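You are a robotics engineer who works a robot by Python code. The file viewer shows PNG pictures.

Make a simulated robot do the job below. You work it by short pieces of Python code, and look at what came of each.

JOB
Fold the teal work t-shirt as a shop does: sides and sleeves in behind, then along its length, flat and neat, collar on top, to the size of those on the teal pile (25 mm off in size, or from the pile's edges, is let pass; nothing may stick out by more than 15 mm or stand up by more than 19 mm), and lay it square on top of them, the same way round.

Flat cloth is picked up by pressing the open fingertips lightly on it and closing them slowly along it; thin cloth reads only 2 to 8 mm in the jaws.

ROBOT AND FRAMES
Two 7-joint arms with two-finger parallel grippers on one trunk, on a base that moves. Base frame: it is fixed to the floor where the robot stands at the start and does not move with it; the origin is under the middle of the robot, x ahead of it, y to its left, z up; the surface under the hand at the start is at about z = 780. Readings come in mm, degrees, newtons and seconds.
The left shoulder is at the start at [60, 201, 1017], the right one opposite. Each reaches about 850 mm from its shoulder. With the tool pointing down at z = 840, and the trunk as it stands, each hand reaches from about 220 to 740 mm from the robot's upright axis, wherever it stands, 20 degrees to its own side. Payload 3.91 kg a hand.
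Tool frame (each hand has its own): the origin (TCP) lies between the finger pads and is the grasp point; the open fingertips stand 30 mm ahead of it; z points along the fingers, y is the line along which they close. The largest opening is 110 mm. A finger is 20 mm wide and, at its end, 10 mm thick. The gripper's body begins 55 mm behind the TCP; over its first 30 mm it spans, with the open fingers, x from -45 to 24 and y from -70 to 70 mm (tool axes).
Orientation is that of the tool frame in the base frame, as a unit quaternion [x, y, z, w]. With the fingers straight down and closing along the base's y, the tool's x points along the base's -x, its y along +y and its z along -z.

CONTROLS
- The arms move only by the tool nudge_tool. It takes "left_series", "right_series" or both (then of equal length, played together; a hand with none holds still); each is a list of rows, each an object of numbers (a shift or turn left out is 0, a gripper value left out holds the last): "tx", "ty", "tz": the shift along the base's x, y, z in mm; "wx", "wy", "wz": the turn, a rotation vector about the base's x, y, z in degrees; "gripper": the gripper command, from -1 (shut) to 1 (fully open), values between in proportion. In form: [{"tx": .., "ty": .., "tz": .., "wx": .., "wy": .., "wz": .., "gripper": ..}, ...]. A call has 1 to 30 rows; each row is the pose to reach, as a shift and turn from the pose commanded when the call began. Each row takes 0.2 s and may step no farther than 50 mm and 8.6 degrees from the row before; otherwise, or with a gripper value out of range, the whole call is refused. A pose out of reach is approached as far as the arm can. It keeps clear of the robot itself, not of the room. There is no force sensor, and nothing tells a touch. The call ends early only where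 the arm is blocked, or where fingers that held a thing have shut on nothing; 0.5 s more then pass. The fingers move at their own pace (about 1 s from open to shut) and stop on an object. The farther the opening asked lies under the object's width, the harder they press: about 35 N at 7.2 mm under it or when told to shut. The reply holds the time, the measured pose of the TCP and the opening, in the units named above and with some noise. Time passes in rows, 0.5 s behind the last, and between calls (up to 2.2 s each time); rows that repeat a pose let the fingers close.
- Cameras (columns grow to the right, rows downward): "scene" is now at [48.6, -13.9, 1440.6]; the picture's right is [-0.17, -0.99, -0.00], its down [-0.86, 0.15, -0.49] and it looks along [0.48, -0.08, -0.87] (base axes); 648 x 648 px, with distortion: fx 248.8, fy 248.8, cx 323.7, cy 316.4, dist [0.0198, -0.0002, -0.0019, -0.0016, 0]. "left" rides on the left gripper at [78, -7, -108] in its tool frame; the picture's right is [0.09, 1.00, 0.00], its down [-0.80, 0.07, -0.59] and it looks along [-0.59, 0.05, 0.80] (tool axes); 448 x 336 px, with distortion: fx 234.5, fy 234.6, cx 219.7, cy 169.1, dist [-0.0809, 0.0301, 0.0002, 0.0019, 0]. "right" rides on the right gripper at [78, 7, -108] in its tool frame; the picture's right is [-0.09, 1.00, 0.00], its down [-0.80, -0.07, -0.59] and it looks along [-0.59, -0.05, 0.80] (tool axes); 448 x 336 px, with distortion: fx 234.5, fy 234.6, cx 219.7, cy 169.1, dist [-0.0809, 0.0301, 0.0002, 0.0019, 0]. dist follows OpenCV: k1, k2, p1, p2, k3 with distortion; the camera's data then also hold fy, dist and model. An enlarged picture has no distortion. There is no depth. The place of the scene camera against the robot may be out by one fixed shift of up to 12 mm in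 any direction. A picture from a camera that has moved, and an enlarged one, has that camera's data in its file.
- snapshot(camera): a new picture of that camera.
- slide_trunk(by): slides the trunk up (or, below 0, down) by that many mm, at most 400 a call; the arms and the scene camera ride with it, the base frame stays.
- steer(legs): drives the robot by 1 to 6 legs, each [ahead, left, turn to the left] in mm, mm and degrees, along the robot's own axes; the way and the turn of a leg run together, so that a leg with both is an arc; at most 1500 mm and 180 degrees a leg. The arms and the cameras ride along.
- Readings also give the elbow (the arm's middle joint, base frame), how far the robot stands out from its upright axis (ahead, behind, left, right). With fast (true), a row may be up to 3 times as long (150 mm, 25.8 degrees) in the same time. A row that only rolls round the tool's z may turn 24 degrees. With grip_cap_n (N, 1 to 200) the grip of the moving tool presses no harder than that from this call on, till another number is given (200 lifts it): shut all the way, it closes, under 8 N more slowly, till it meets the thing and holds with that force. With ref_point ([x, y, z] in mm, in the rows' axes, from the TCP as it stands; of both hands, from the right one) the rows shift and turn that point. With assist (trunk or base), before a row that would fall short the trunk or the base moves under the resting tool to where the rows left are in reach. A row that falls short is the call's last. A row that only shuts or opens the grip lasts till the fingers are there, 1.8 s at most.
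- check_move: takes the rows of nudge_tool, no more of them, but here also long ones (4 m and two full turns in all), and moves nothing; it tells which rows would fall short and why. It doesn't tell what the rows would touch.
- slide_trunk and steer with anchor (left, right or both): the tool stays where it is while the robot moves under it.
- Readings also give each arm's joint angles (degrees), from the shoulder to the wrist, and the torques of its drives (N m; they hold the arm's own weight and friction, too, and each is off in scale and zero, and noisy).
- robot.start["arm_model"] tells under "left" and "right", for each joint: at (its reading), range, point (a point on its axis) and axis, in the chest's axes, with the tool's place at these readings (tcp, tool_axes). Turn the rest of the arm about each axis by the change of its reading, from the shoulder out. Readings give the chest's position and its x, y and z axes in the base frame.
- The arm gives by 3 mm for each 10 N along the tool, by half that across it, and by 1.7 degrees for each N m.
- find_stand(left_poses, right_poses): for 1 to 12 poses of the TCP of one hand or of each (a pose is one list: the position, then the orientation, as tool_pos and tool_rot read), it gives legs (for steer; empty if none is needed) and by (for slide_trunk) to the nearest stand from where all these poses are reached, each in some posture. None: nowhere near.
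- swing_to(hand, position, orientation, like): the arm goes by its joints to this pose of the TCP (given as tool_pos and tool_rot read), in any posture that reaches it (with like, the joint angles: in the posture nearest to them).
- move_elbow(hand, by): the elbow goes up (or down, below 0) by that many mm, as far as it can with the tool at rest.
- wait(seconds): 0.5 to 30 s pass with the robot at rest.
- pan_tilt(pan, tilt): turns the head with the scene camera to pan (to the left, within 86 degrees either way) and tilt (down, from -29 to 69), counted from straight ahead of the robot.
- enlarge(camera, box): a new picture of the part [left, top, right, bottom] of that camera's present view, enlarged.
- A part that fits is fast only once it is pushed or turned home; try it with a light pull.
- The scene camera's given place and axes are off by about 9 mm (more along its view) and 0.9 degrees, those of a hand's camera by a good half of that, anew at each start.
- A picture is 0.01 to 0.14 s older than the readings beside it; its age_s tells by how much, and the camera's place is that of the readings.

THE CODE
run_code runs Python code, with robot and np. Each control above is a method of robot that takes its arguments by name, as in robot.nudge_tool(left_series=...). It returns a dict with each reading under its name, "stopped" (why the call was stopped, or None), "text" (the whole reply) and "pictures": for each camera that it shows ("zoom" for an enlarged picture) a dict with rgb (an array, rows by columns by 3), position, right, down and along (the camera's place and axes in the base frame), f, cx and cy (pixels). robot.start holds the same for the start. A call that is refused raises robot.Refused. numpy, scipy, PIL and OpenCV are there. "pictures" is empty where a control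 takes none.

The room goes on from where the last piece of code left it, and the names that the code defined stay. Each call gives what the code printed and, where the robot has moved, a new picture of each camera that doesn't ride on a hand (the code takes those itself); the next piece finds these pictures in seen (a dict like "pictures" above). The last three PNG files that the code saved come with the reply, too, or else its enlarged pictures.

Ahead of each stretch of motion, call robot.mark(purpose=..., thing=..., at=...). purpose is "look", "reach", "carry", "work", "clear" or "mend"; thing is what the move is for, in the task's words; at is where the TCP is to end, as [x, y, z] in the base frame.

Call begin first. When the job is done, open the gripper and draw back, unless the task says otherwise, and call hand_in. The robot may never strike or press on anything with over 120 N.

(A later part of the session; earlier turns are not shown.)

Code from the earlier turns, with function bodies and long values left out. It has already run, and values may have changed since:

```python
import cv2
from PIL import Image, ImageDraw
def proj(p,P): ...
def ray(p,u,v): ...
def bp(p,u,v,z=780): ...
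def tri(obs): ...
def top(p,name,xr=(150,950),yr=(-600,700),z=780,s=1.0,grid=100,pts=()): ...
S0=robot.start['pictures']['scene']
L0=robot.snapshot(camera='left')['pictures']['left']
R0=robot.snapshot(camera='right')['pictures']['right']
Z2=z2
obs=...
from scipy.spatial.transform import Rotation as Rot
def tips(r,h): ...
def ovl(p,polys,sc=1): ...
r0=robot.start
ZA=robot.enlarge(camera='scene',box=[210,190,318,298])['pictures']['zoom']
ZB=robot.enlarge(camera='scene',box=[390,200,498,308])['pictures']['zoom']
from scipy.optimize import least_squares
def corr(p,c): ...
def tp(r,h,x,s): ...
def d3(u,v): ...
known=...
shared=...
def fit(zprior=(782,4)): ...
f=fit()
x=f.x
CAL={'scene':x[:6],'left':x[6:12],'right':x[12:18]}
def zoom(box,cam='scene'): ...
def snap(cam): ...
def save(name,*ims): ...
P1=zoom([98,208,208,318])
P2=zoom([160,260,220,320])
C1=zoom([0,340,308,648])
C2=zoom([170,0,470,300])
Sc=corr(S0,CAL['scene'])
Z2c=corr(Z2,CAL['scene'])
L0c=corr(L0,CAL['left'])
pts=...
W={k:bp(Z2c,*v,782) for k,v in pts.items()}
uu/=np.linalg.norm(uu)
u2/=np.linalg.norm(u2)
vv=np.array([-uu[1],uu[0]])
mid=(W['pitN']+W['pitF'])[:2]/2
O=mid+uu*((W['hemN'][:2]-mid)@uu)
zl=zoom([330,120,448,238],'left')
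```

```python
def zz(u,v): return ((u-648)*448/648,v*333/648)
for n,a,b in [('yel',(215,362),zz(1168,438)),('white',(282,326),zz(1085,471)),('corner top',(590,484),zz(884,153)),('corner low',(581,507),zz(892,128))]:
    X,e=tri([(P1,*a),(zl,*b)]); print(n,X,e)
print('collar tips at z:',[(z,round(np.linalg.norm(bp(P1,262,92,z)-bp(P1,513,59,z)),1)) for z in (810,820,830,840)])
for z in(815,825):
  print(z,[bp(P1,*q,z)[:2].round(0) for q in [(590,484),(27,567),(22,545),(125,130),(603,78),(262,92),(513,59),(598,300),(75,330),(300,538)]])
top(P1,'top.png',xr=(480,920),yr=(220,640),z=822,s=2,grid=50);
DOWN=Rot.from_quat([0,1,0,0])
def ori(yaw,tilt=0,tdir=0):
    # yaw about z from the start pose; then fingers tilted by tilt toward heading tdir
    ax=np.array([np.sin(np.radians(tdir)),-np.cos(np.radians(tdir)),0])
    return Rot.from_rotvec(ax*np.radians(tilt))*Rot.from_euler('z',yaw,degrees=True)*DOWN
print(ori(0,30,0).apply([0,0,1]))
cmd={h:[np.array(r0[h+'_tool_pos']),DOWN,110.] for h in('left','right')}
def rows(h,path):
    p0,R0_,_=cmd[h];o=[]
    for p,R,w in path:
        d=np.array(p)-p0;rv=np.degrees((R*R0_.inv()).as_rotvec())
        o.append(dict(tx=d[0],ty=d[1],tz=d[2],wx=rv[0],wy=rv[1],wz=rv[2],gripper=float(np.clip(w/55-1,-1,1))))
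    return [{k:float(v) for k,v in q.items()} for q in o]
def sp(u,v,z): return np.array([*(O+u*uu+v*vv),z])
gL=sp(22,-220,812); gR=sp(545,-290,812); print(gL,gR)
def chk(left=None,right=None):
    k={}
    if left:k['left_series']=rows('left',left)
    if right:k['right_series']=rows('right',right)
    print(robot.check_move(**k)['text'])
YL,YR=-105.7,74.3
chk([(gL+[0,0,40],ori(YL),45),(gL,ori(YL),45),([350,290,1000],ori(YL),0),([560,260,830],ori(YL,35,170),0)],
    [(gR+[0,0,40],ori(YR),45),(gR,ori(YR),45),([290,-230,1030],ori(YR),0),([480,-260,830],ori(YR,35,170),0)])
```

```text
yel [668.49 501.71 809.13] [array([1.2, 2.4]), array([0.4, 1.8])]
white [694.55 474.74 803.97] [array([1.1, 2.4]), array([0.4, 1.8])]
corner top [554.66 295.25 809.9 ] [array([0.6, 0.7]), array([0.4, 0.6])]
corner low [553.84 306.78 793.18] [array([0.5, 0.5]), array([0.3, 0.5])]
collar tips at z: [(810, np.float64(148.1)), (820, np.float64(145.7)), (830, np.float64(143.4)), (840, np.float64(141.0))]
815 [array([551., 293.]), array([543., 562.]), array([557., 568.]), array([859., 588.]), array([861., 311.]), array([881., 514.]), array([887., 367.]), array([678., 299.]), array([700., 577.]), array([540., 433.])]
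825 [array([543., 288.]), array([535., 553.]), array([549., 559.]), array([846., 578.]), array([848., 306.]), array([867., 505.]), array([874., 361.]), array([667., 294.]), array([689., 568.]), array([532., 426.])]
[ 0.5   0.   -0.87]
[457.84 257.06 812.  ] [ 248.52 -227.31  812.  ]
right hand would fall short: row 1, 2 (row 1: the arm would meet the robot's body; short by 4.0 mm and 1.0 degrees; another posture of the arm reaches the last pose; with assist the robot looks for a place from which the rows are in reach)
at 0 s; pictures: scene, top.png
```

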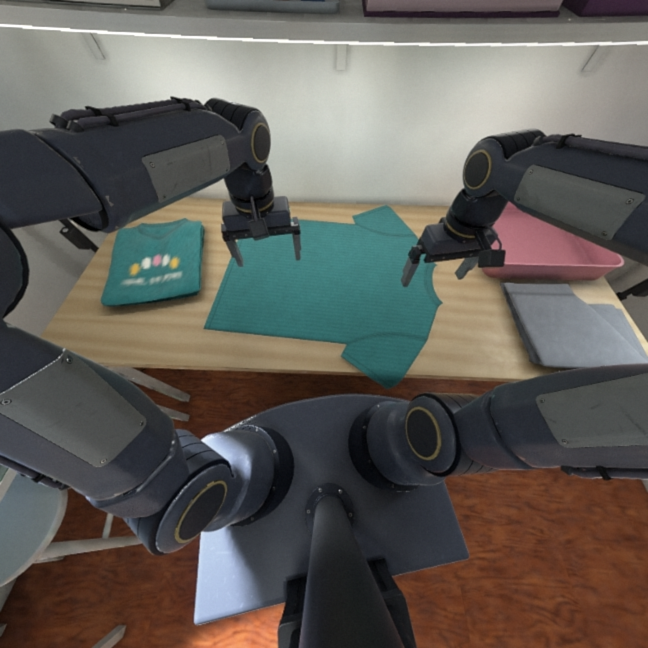

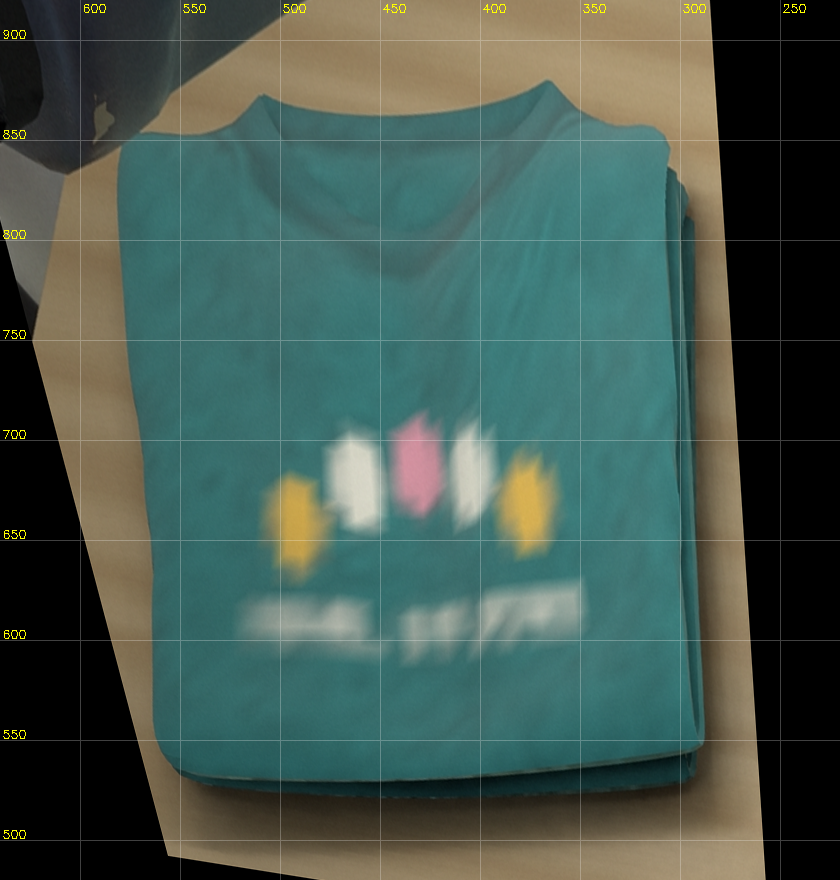

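```python
last=r0
def sync(r,hands=('left','right')):
    for h in hands: cmd[h][0]=np.array(r[h+'_tool_pos']);cmd[h][1]=Rot.from_quat(r[h+'_tool_rot'])
def show(r):
    print('t',r['time'],'stopped',r['stopped'],'base',r['robot x, y, heading'],'chest',r['chest position'])
    for h in('left','right'): print(h,r[h+'_tool_pos'],'err',np.array(r[h+'_tool_pos'])-cmd[h][0],'w',r[h+'_gripper_width'],'q',r[h+'_joint angles'],'tq',r[h+'_joint torques'],'el',r[h+'_elbow'])
robot.mark(purpose='reach',thing='teal t-shirt, near side and sleeve',at=[float(a) for a in gR])
last=robot.steer(legs=[[0,0,-10.7]]); sync(last); show(last)
chk([(gL+[0,0,40],ori(YL),45),(gL,ori(YL),45),([350,290,1000],ori(YL),0),([560,260,830],ori(YL,35,170),0)],
    [(gR+[0,0,40],ori(YR),45),(gR,ori(YR),45),([270,-230,1030],ori(YR),0),([480,-260,830],ori(YR,35,170),0)])
S1=snap('scene');top(S1,'top.png',z=782);
```

```text
t 1.2 stopped None base [-1.2, -1.5, -10.5] chest [1.4, -0.7, 1017.2]
left [444.9, -28.7, 1053.5] err [0. 0. 0.] w 110.0 q [-35.2, 27.5, -6.9, 86.0, -14.7, 77.0, 33.4] tq [-3.29, -11.32, 1.71, -5.85, 0.14, -0.09, -0.04] el [224.0, 182.0, 1330.0]
right [289.3, -339.5, 1042.5] err [0. 0. 0.] w 110.0 q [5.6, -2.2, 6.2, 109.7, -20.6, 73.9, 6.6] tq [-3.09, -3.62, 1.82, -4.75, -0.09, 0.07, 0.06] el [-11.0, -319.0, 1335.0]
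every row is in reach
at 1 s; pictures: scene, top.png
```

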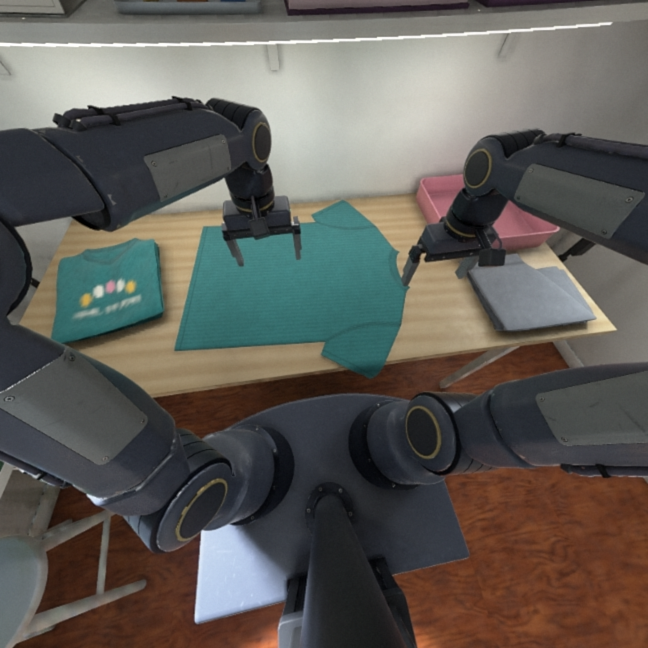

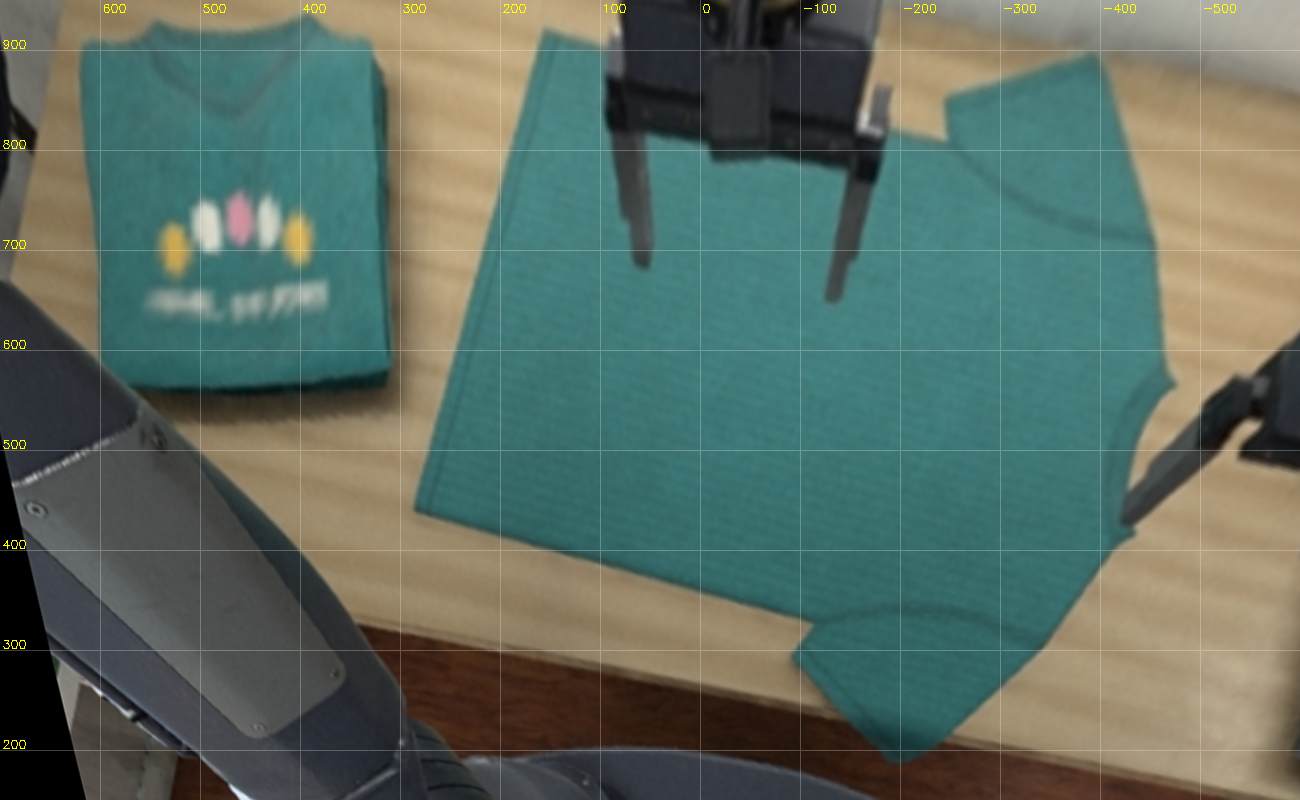

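```python
from scipy.interpolate import PchipInterpolator, CubicSpline
from scipy.spatial.transform import Slerp
def path(h,wps,n,ts=None,ease=True):
    W=[tuple(cmd[h])]+[(np.array(p,float),R,w) for p,R,w in wps]
    P=np.array([w[0] for w in W])
    if ts is None:
        d=np.linalg.norm(np.diff(P,axis=0),axis=1)+np.array([np.degrees((W[i+1][1]*W[i][1].inv()).magnitude())*2 for i in range(len(W)-1)])+1e-3
        ts=np.cumsum(d)/d.sum()
    t=np.r_[0,ts]; t[-1]=1
    s=np.arange(1,n+1)/n
    if ease: s=0.6*s+0.4*(3*s**2-2*s**3)
    s=np.clip(s,0,1)
    pos=PchipInterpolator(t,P)(s); Rs=Slerp(t,Rot.concatenate([w[1] for w in W]))(s); ws=np.interp(s,t,[w[2] for w in W])
    return [(pos[i],Rs[i],ws[i]) for i in range(n)]
def steps(h,pa):
    Q=[tuple(cmd[h])]+pa
    return (max(np.linalg.norm(Q[i+1][0]-Q[i][0]) for i in range(len(pa))),max(np.degrees((Q[i+1][1]*Q[i][1].inv()).magnitude()) for i in range(len(pa))))
def go(left=None,right=None,quiet=False,**kw):
    global last
    k={}
    if left:k['left_series']=rows('left',left)
    if right:k['right_series']=rows('right',right)
    last=robot.nudge_tool(**k,**kw)
    for h,pa in(('left',left),('right',right)):
        if pa: cmd[h]=[np.array(pa[-1][0],float),pa[-1][1],pa[-1][2]]
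    if last['stopped']: print(last['text'])
    if not quiet: show(last)
    return last
pl=path('left',[(gL+[0,-25,85],ori(YL+8),52),(gL+[0,0,25],ori(YL),46)],16)
pr=path('right',[(gR+[8,-10,85],ori(YR-8),52),(gR+[0,0,25],ori(YR),46)],16)
print(steps('left',pl),steps('right',pr))
go(pl,pr)
L1=snap('left');R1=snap('right');S2=snap('scene')
save('a.png',ovl(L1,tips(last,'left'),2),ovl(R1,tips(last,'right'),2))
a=top(L1,'t1.png',xr=(340,580),yr=(140,380),z=782,s=2.5,grid=20);b=top(R1,'t2.png',xr=(130,370),yr=(-340,-100),z=782,s=2.5,grid=20)
save('b.png',np.array(Image.open('t1.png')),np.array(Image.open('t2.png')))
import os; os.remove('t1.png');os.remove('t2.png')
```

```text
(np.float64(27.198328626833337), np.float64(7.631434981378338)) (np.float64(18.415450683326824), np.float64(7.068953595897955))
t 5.9 stopped None base [-1.2, -1.5, -10.5] chest [1.6, 0.0, 1017.2]
left [457.1, 257.9, 837.2] err [-0.74  0.84  0.2 ] w 44.9 q [13.6, 26.9, -6.7, 111.2, -26.2, 38.1, -94.3] tq [-3.47, -12.36, 1.67, -3.54, 0.03, -0.03, 0.01] el [266.0, 295.0, 1288.0]
right [247.9, -227.3, 837.8] err [-0.62  0.01  0.8 ] w 47.0 q [-2.0, 22.3, 6.1, 139.5, -48.2, 30.2, -32.4] tq [-3.67, -5.22, 1.34, -1.54, 0.04, 0.03, -0.03] el [130.0, -333.0, 1313.0]
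at 6 s; pictures: scene, a.png, b.png
```

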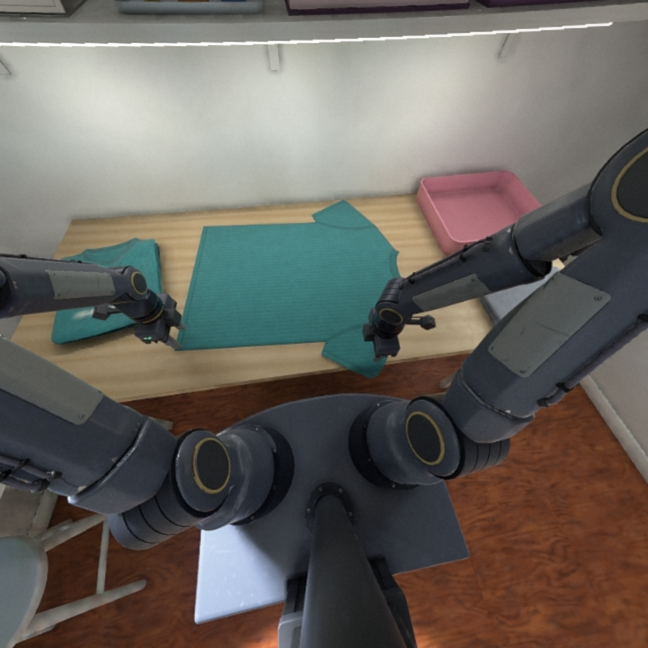

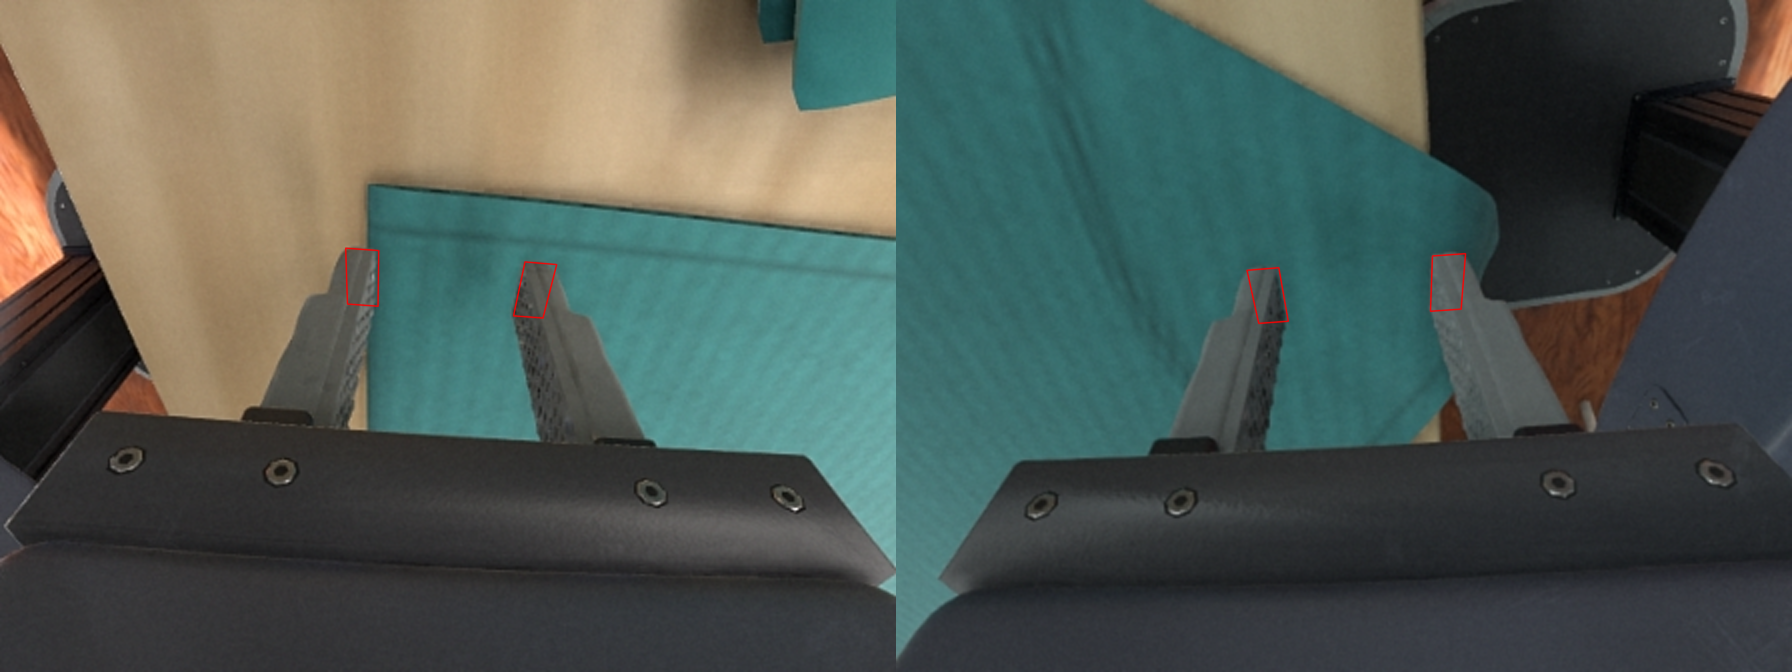

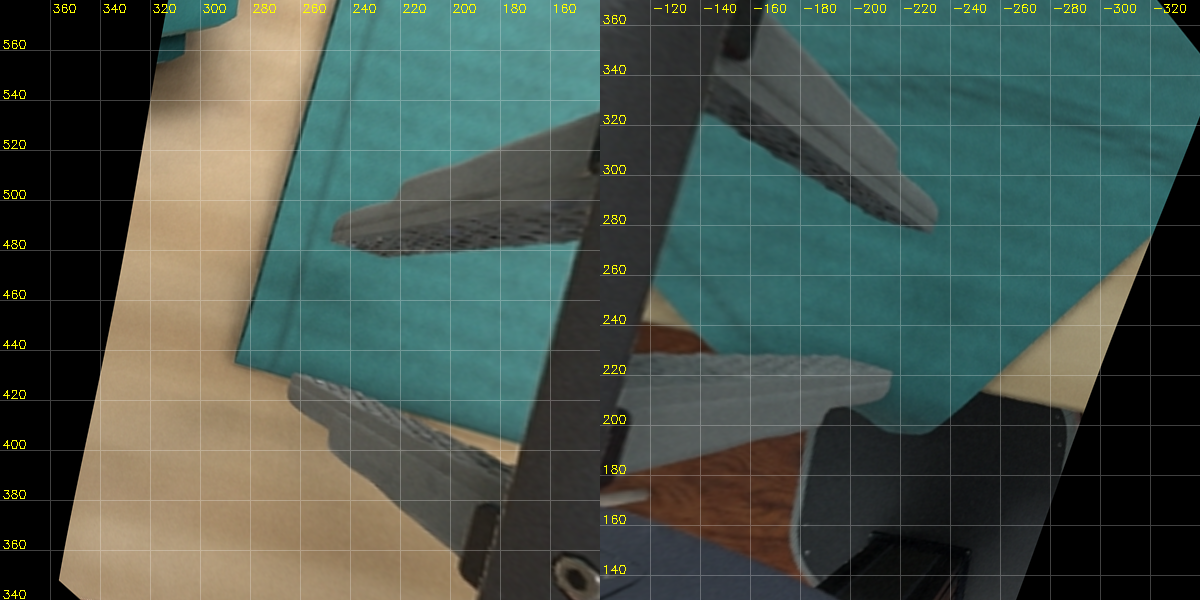

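```python
print(tri([(L1,370/2-.25,184/2-.25),(L0c,741/2-.25,146/2-.25),(Z2c,31.5,389.5)]))
gL[2]=gR[2]=810
go(path('left',[(gL,ori(YL),46)],4),path('right',[(gR+[2,0,0],ori(YR),46)],4))
L2=snap('left');R2=snap('right')
save('a.png',ovl(L2,tips(last,'left'),2),ovl(R2,tips(last,'right'),2))
```

```text
(array([436.04, 285.98, 781.48]), [array([0.4, 0.1]), array([0.3, 0. ]), array([0.2, 0.2])])
t 7.4 stopped None base [-1.2, -1.5, -10.5] chest [1.3, 0.1, 1017.3]
left [457.0, 258.0, 812.4] err [-0.84  0.94  2.4 ] w 44.9 q [14.2, 30.5, -7.5, 111.5, -27.5, 33.8, -93.2] tq [-3.31, -11.26, 1.56, -2.28, 0.13, 0.03, -0.02] el [284.0, 295.0, 1277.0]
right [249.6, -226.6, 812.3] err [-0.92  0.71  2.3 ] w 44.2 q [-4.5, 28.4, 1.0, 139.5, -56.5, 24.6, -24.9] tq [-3.7, -4.74, 0.75, -0.68, 0.09, 0.09, -0.01] el [164.0, -326.0, 1301.0]
at 7 s; pictures: scene, a.png
```

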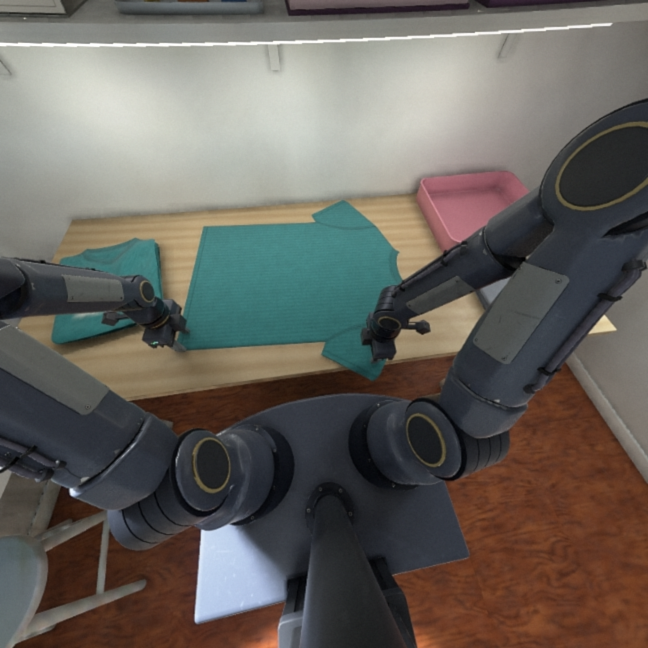

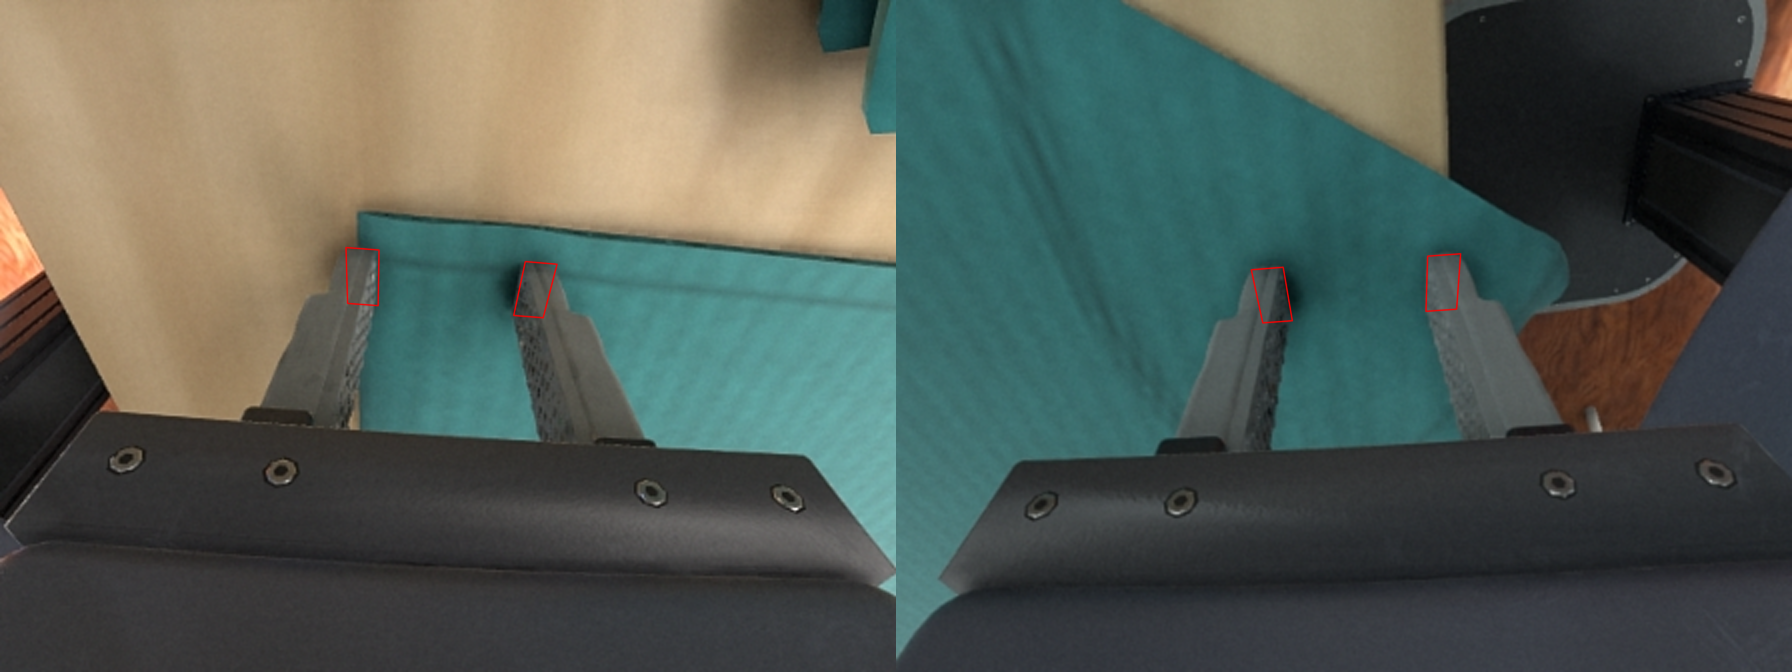

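```python
V=np.array([*vv,0]);U=np.array([*uu,0])
def pinch(h,shift,n=8,dz=0):
    p,R,w=cmd[h]
    o=[(p+shift*(i/n)+[0,0,dz*(i/n)**2],R,w*(1-i/n)) for i in range(1,n+1)]
    return o+[o[-1]]
go(pinch('left',V*18),pinch('right',V*18))
L3=snap('left');R3=snap('right')
save('a.png',ovl(L3,[],2),ovl(R3,[],2))
```

```text
t 11.3 stopped None base [-1.2, -1.5, -10.5] chest [1.1, 0.2, 1017.3]
left [473.7, 253.7, 812.6] err [-1.47  1.53  2.6 ] w 6.2 q [14.2, 32.4, -6.5, 107.8, -26.4, 36.2, -93.7] tq [-3.91, -11.04, 1.73, -3.42, 0.05, -0.32, 0.02] el [293.0, 293.0, 1270.0]
right [266.1, -231.4, 812.5] err [-1.74  0.8   2.5 ] w 3.2 q [-2.2, 29.2, 2.8, 136.1, -53.6, 26.6, -29.3] tq [-3.41, -5.4, 0.84, -1.61, -0.11, -0.03, -0.08] el [168.0, -332.0, 1297.0]
at 11 s; pictures: scene, a.png
```

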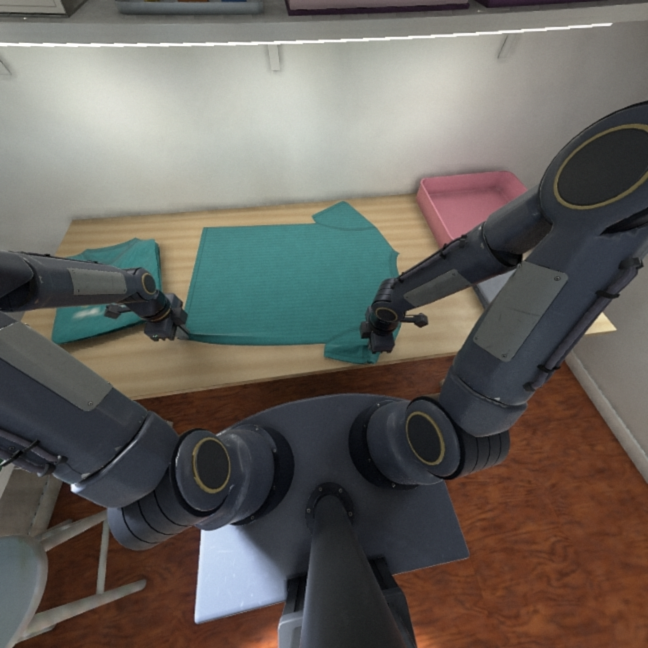

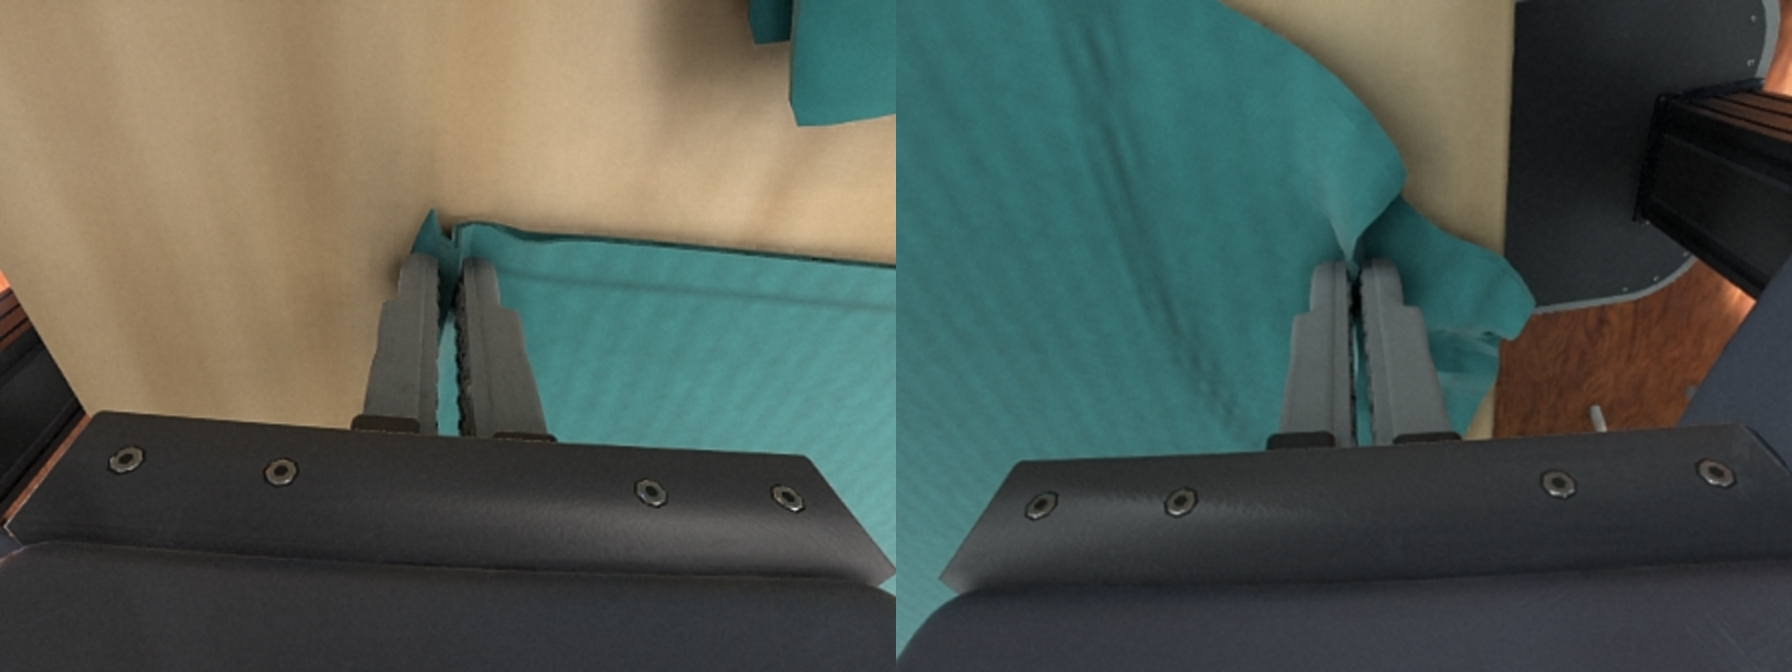

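```python
TH=np.radians(-11.2); A=np.array([np.cos(TH),np.sin(TH),0]);B=np.array([-np.sin(TH),np.cos(TH),0]);Zv=np.array([0,0,1.])
def T(x,y,z): return A*x+B*y+Zv*z
def iT(p): return np.array([np.dot(p,A),np.dot(p,B),p[2]])
print(iT(cmd['left'][0]),iT(cmd['right'][0]))
YL,YR=-101.2,78.8
for xr in (280,265,250,235):
  print(xr,end=' ');chk([(T(400,340,850),ori(YL),0),(T(xr+45,320,890),ori(YL),0)],[(T(300,-177,870),ori(YR),0),(T(xr,-202,945),ori(YR),0)])
def topT(p,name,xr=(200,950),yr=(-550,750),z=782,s=1.,grid=50):
    q=dict(p);M=np.stack([A,B,Zv])
    for k in('position','right','down','along'): q[k]=M@p[k]
    return top(q,name,xr,yr,z,s,grid)
topT(snap('scene'),'top.png');
```

```text
[417.14 339.66 810.  ] [ 307.84 -175.75  810.  ]
280 every row is in reach
265 every row is in reach
250 every row is in reach
235 every row is in reach
at 11 s; pictures: scene, top.png
```

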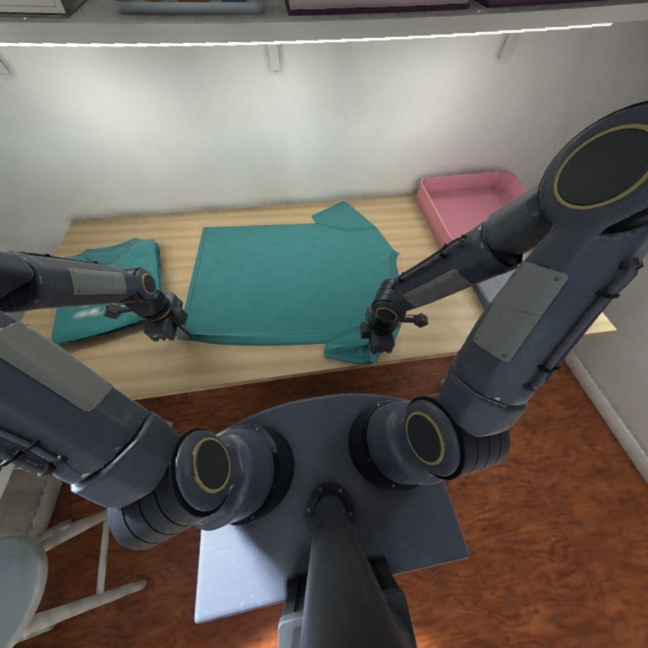

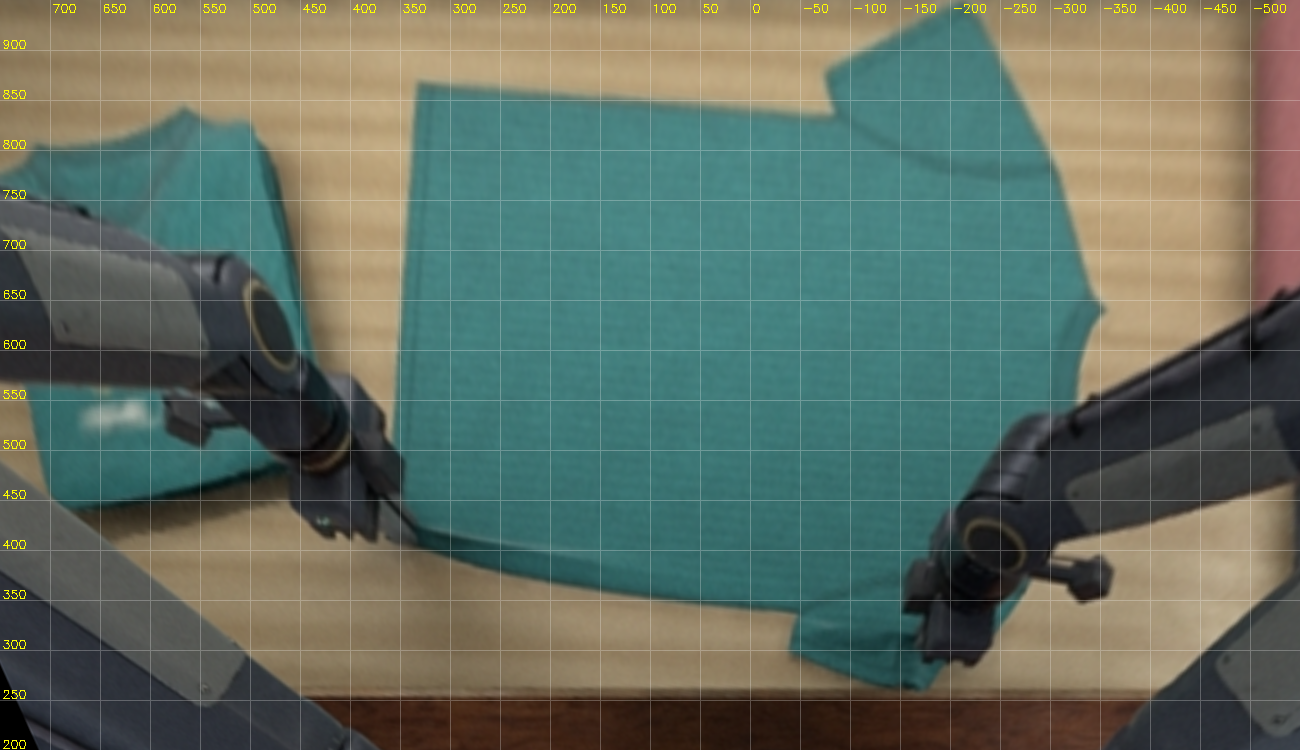

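```python
robot.mark(purpose='work',thing='teal t-shirt, near side and sleeve',at=[float(a) for a in T(430,-200,825)])
pl=path('left',[(T(402,340,842),ori(YL-3),0),(T(285,319,890),ori(YL),0)],14,ts=[.3,1])
pr=path('right',[(T(305,-177,860),ori(YR-3),0),(T(238,-200,945),ori(YR),0)],14,ts=[.3,1])
print([round(np.linalg.norm(a[0]-b[0])) for a,b in zip(pl,pr)])
go(pl,pr)
L3=snap('left');R3=snap('right');S=snap('scene')
save('a.png',ovl(L3,[],2),ovl(R3,[],2)); topT(S,'top.png');
```

```text
[527, 527, 527, 527, 526, 525, 525, 524, 524, 524, 524, 524, 524, 524]
t 14.6 stopped None base [-1.2, -1.5, -10.5] chest [0.7, 0.1, 1017.2]
left [340.3, 258.0, 891.3] err [-1.23  0.43  1.3 ] w 5.7 q [12.1, 4.2, -7.5, 131.6, -28.3, 41.3, -89.5] tq [-1.05, -6.73, 1.16, -3.64, 0.0, -0.03, -0.03] el [141.0, 301.0, 1332.0]
right [192.8, -241.9, 946.0] err [-1.82  0.52  1.  ] w 3.1 q [2.1, -9.8, 14.8, 141.0, -21.0, 54.8, -63.5] tq [-0.87, -1.01, 1.01, -4.08, -0.16, 0.0, 0.01] el [-54.0, -309.0, 1331.0]
at 15 s; pictures: scene, a.png, top.png
```

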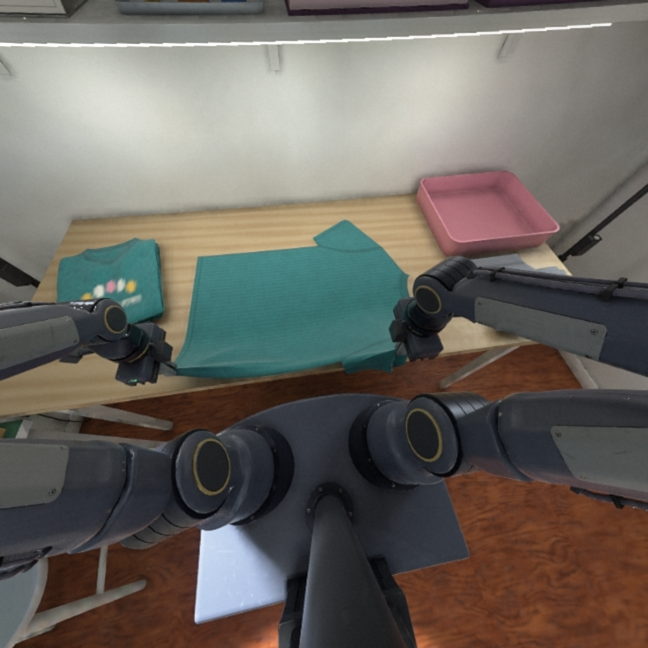

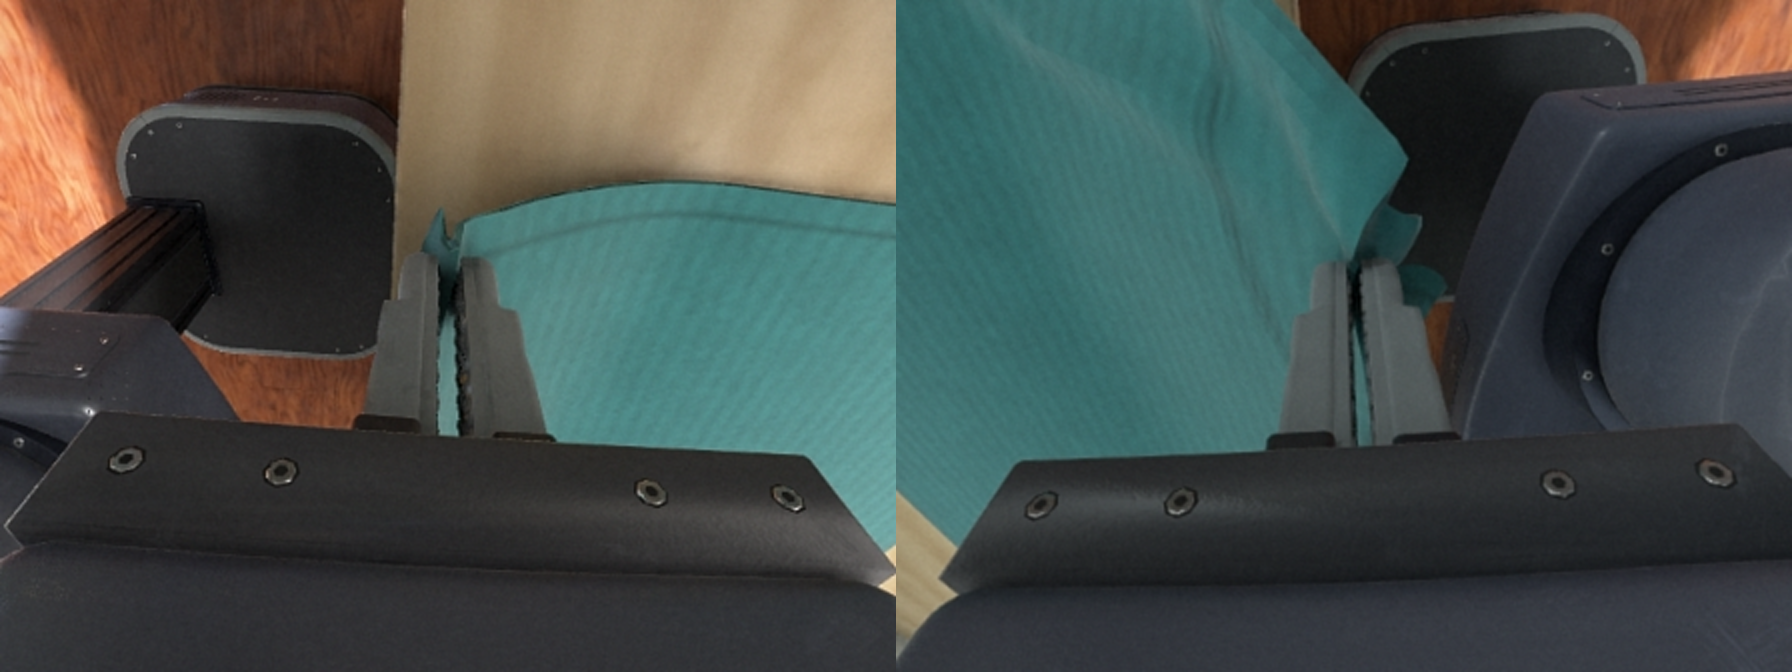

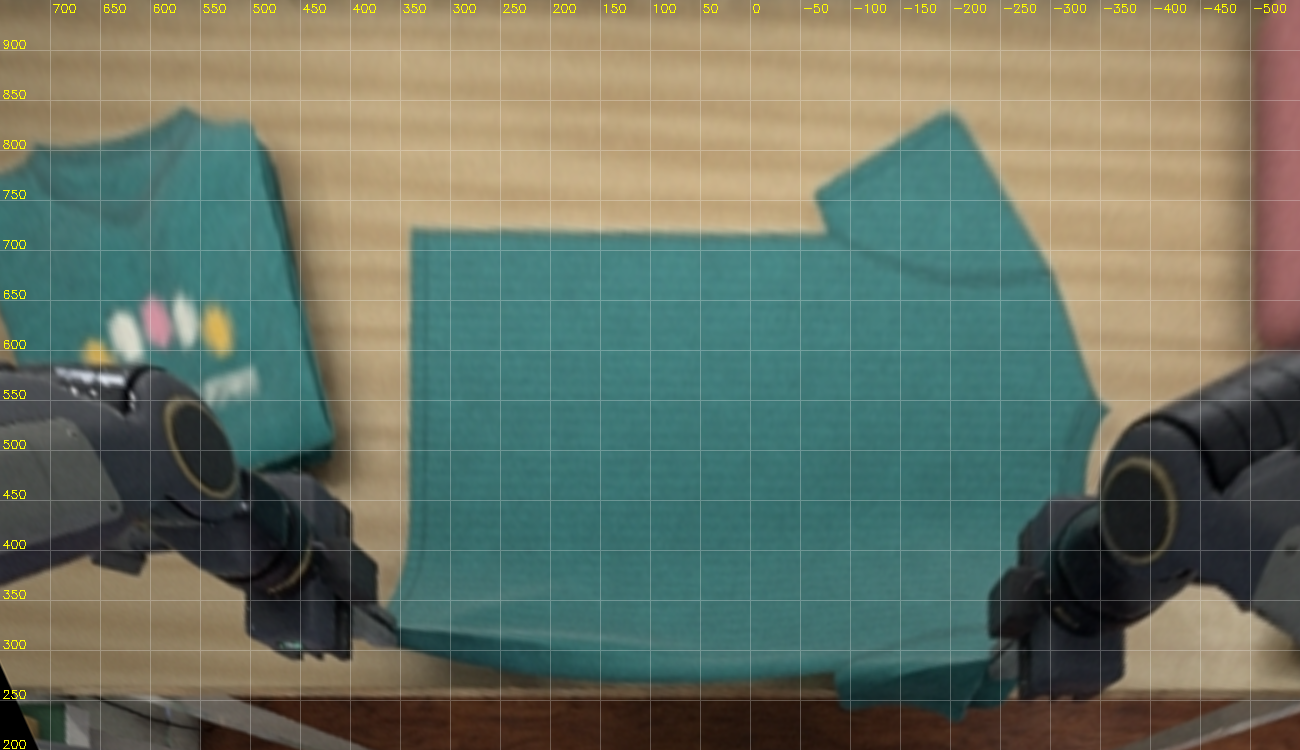

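```python
ZL=zoom([0,120,160,240],'left');ZR=zoom([260,20,448,220],'right')
print(ZL['rgb'].shape,ZR['rgb'].shape)
save('a.png',cv2.resize(ZL['rgb'],None,fx=2,fy=2));save('b.png',cv2.resize(ZR['rgb'],None,fx=2,fy=2))
print(last['stands out'],last['chest axes'],iT(L3['position']),iT(R3['position']))
```

```text
(333, 448, 3) (333, 448, 3)
[340.0, 290.0, 420.0, 380.0] [[0.9836, -0.1803, -0.0006], [0.1803, 0.9836, -0.0002], [0.0006, 0.0001, 1.0]] [275.   393.41 990.86] [ 235.71 -275.94 1044.52]
at 16 s; pictures: a.png, b.png
```

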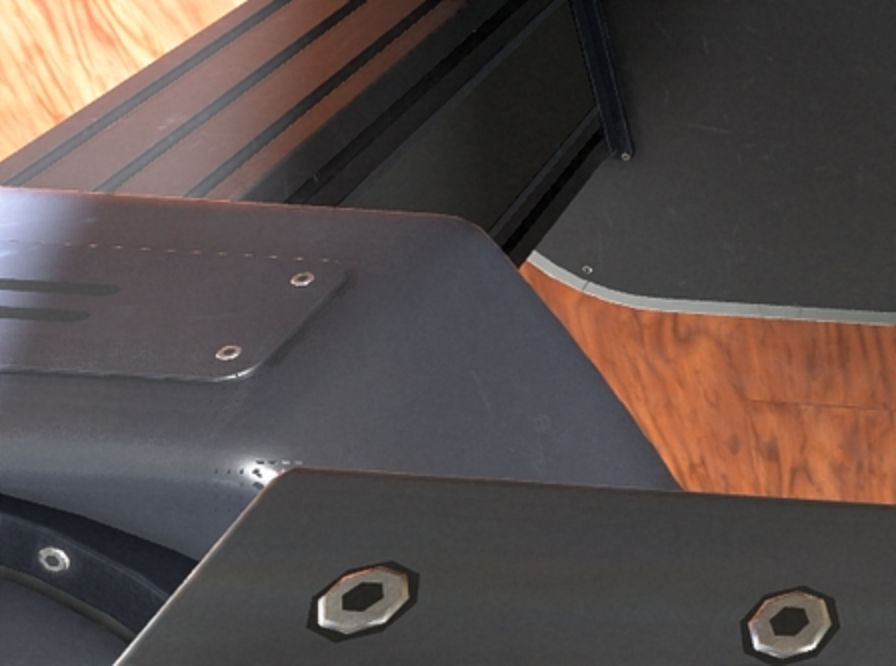

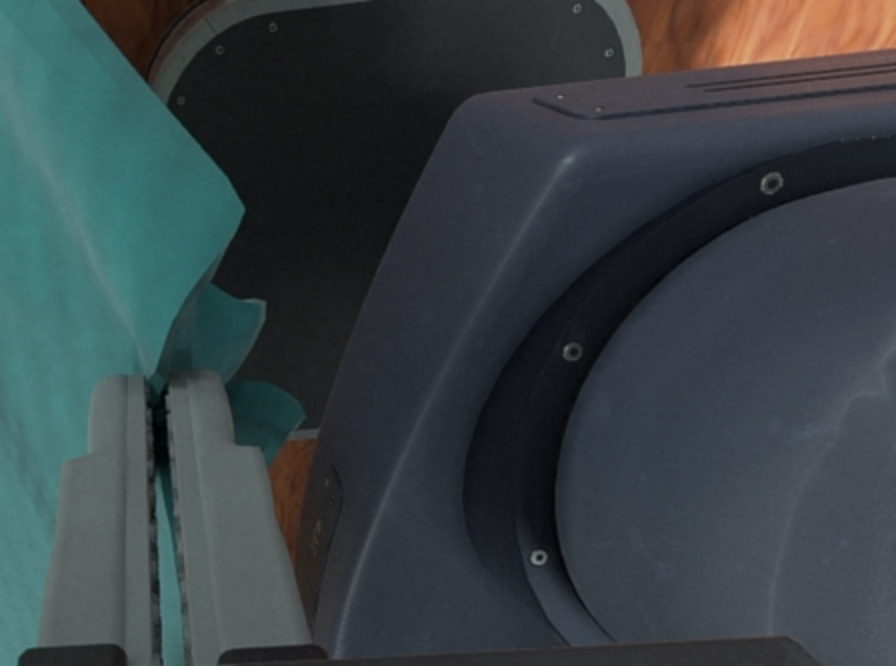

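```python
CA=np.array(last['chest axes']);CP=np.array(last['chest position'])
def tochest(p,mirror=False):
    q=dict(p);M=np.diag([1,-1 if mirror else 1,1])@CA
    q['position']=M@(p['position']-CP)+[0,0,CP[2]]
    for k in('right','down','along'): q[k]=M@p[k]
    return q
for n,a,b in[('low',(460,218),(468,95)),('top',(268,470),(570,158)),('screw low',(302,279),(560,97)),('screw up',(228,353),(598,109))]:
    print(n,tri([(tochest(ZL),a[0]/2,a[1]/2),(tochest(ZR,True),b[0]/2,b[1]/2)]))
print(bp(tochest(S),340,394,800))
```

```text
low (array([125.73, 229.04, 769.98]), [array([-0.2, -0.1]), array([-0.1,  0.1])])
top (array([126.15, 224.86, 842.01]), [array([-2.3, -0.4]), array([-1.5,  0.7])])
screw low (array([108.38, 230.7 , 796.36]), [array([0.9, 0.1]), array([ 0.5, -0.3])])
screw up (array([109.13, 231.32, 819.91]), [array([1.1, 0.2]), array([ 0.6, -0.3])])
[186.59 -66.35 800.  ]
at 16 s; pictures: none, as the robot has not moved
```

```python
HB=-11.2
def tipw(x,y,h,yaw,tilt,tdir,w):
    R=ori(yaw,tilt,tdir); return (T(x,y,782+h)-R.apply([0,0,30]),R,w)
back=HB+180
pl=path('left',[tipw(335,320,68,YL,12,back,0),tipw(374,320,48,YL,28,back,0),tipw(391,320,15,YL,40,back,0)],16,ts=[.38,.72,1])
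pr=path('right',[tipw(327,-201,130,YR,12,back,0),tipw(410,-202,95,YR,28,back,0),tipw(449,-203,16,YR,40,back,0)],16,ts=[.38,.72,1])
print([round(np.linalg.norm(a[0]-b[0])) for a,b in zip(pl,pr)]);chk(pl,pr)
go(pl,pr)
def look(xr=(200,950),yr=(-550,750),s=1.,z=782):
    global S,Lp,Rp
    Lp=snap('left');Rp=snap('right');S=snap('scene')
    save('a.png',ovl(Lp,[],2),ovl(Rp,[],2)); topT(S,'top.png',xr,yr,z,s)
look()
Z=zoom([160,200,440,400]);topT(Z,'top.png',(220,880),(-450,450),782,1.5);
```

```text
[524, 524, 524, 524, 524, 525, 525, 525, 525, 525, 525, 525, 526, 526, 526, 526]
every row is in reach
t 19.3 stopped None base [-1.2, -1.5, -10.5] chest [2.6, -0.2, 1016.7]
left [463.4, 235.1, 821.3] err [-1.22  0.89  1.32] w 4.1 q [9.2, 51.5, -7.4, 80.5, -19.9, 84.9, -90.8] tq [-5.51, -17.05, 1.13, -3.37, -0.08, 0.73, 0.03] el [372.0, 250.0, 1200.0]
right [418.4, -289.6, 822.1] err [-1.54  0.49  1.12] w 2.9 q [6.5, 60.2, 7.6, 69.7, -21.4, 92.3, -75.0] tq [-9.74, -11.39, 1.88, -3.1, 0.14, 0.61, 0.08] el [293.0, -349.0, 1163.0]
at 19 s; pictures: scene, a.png, top.png
```

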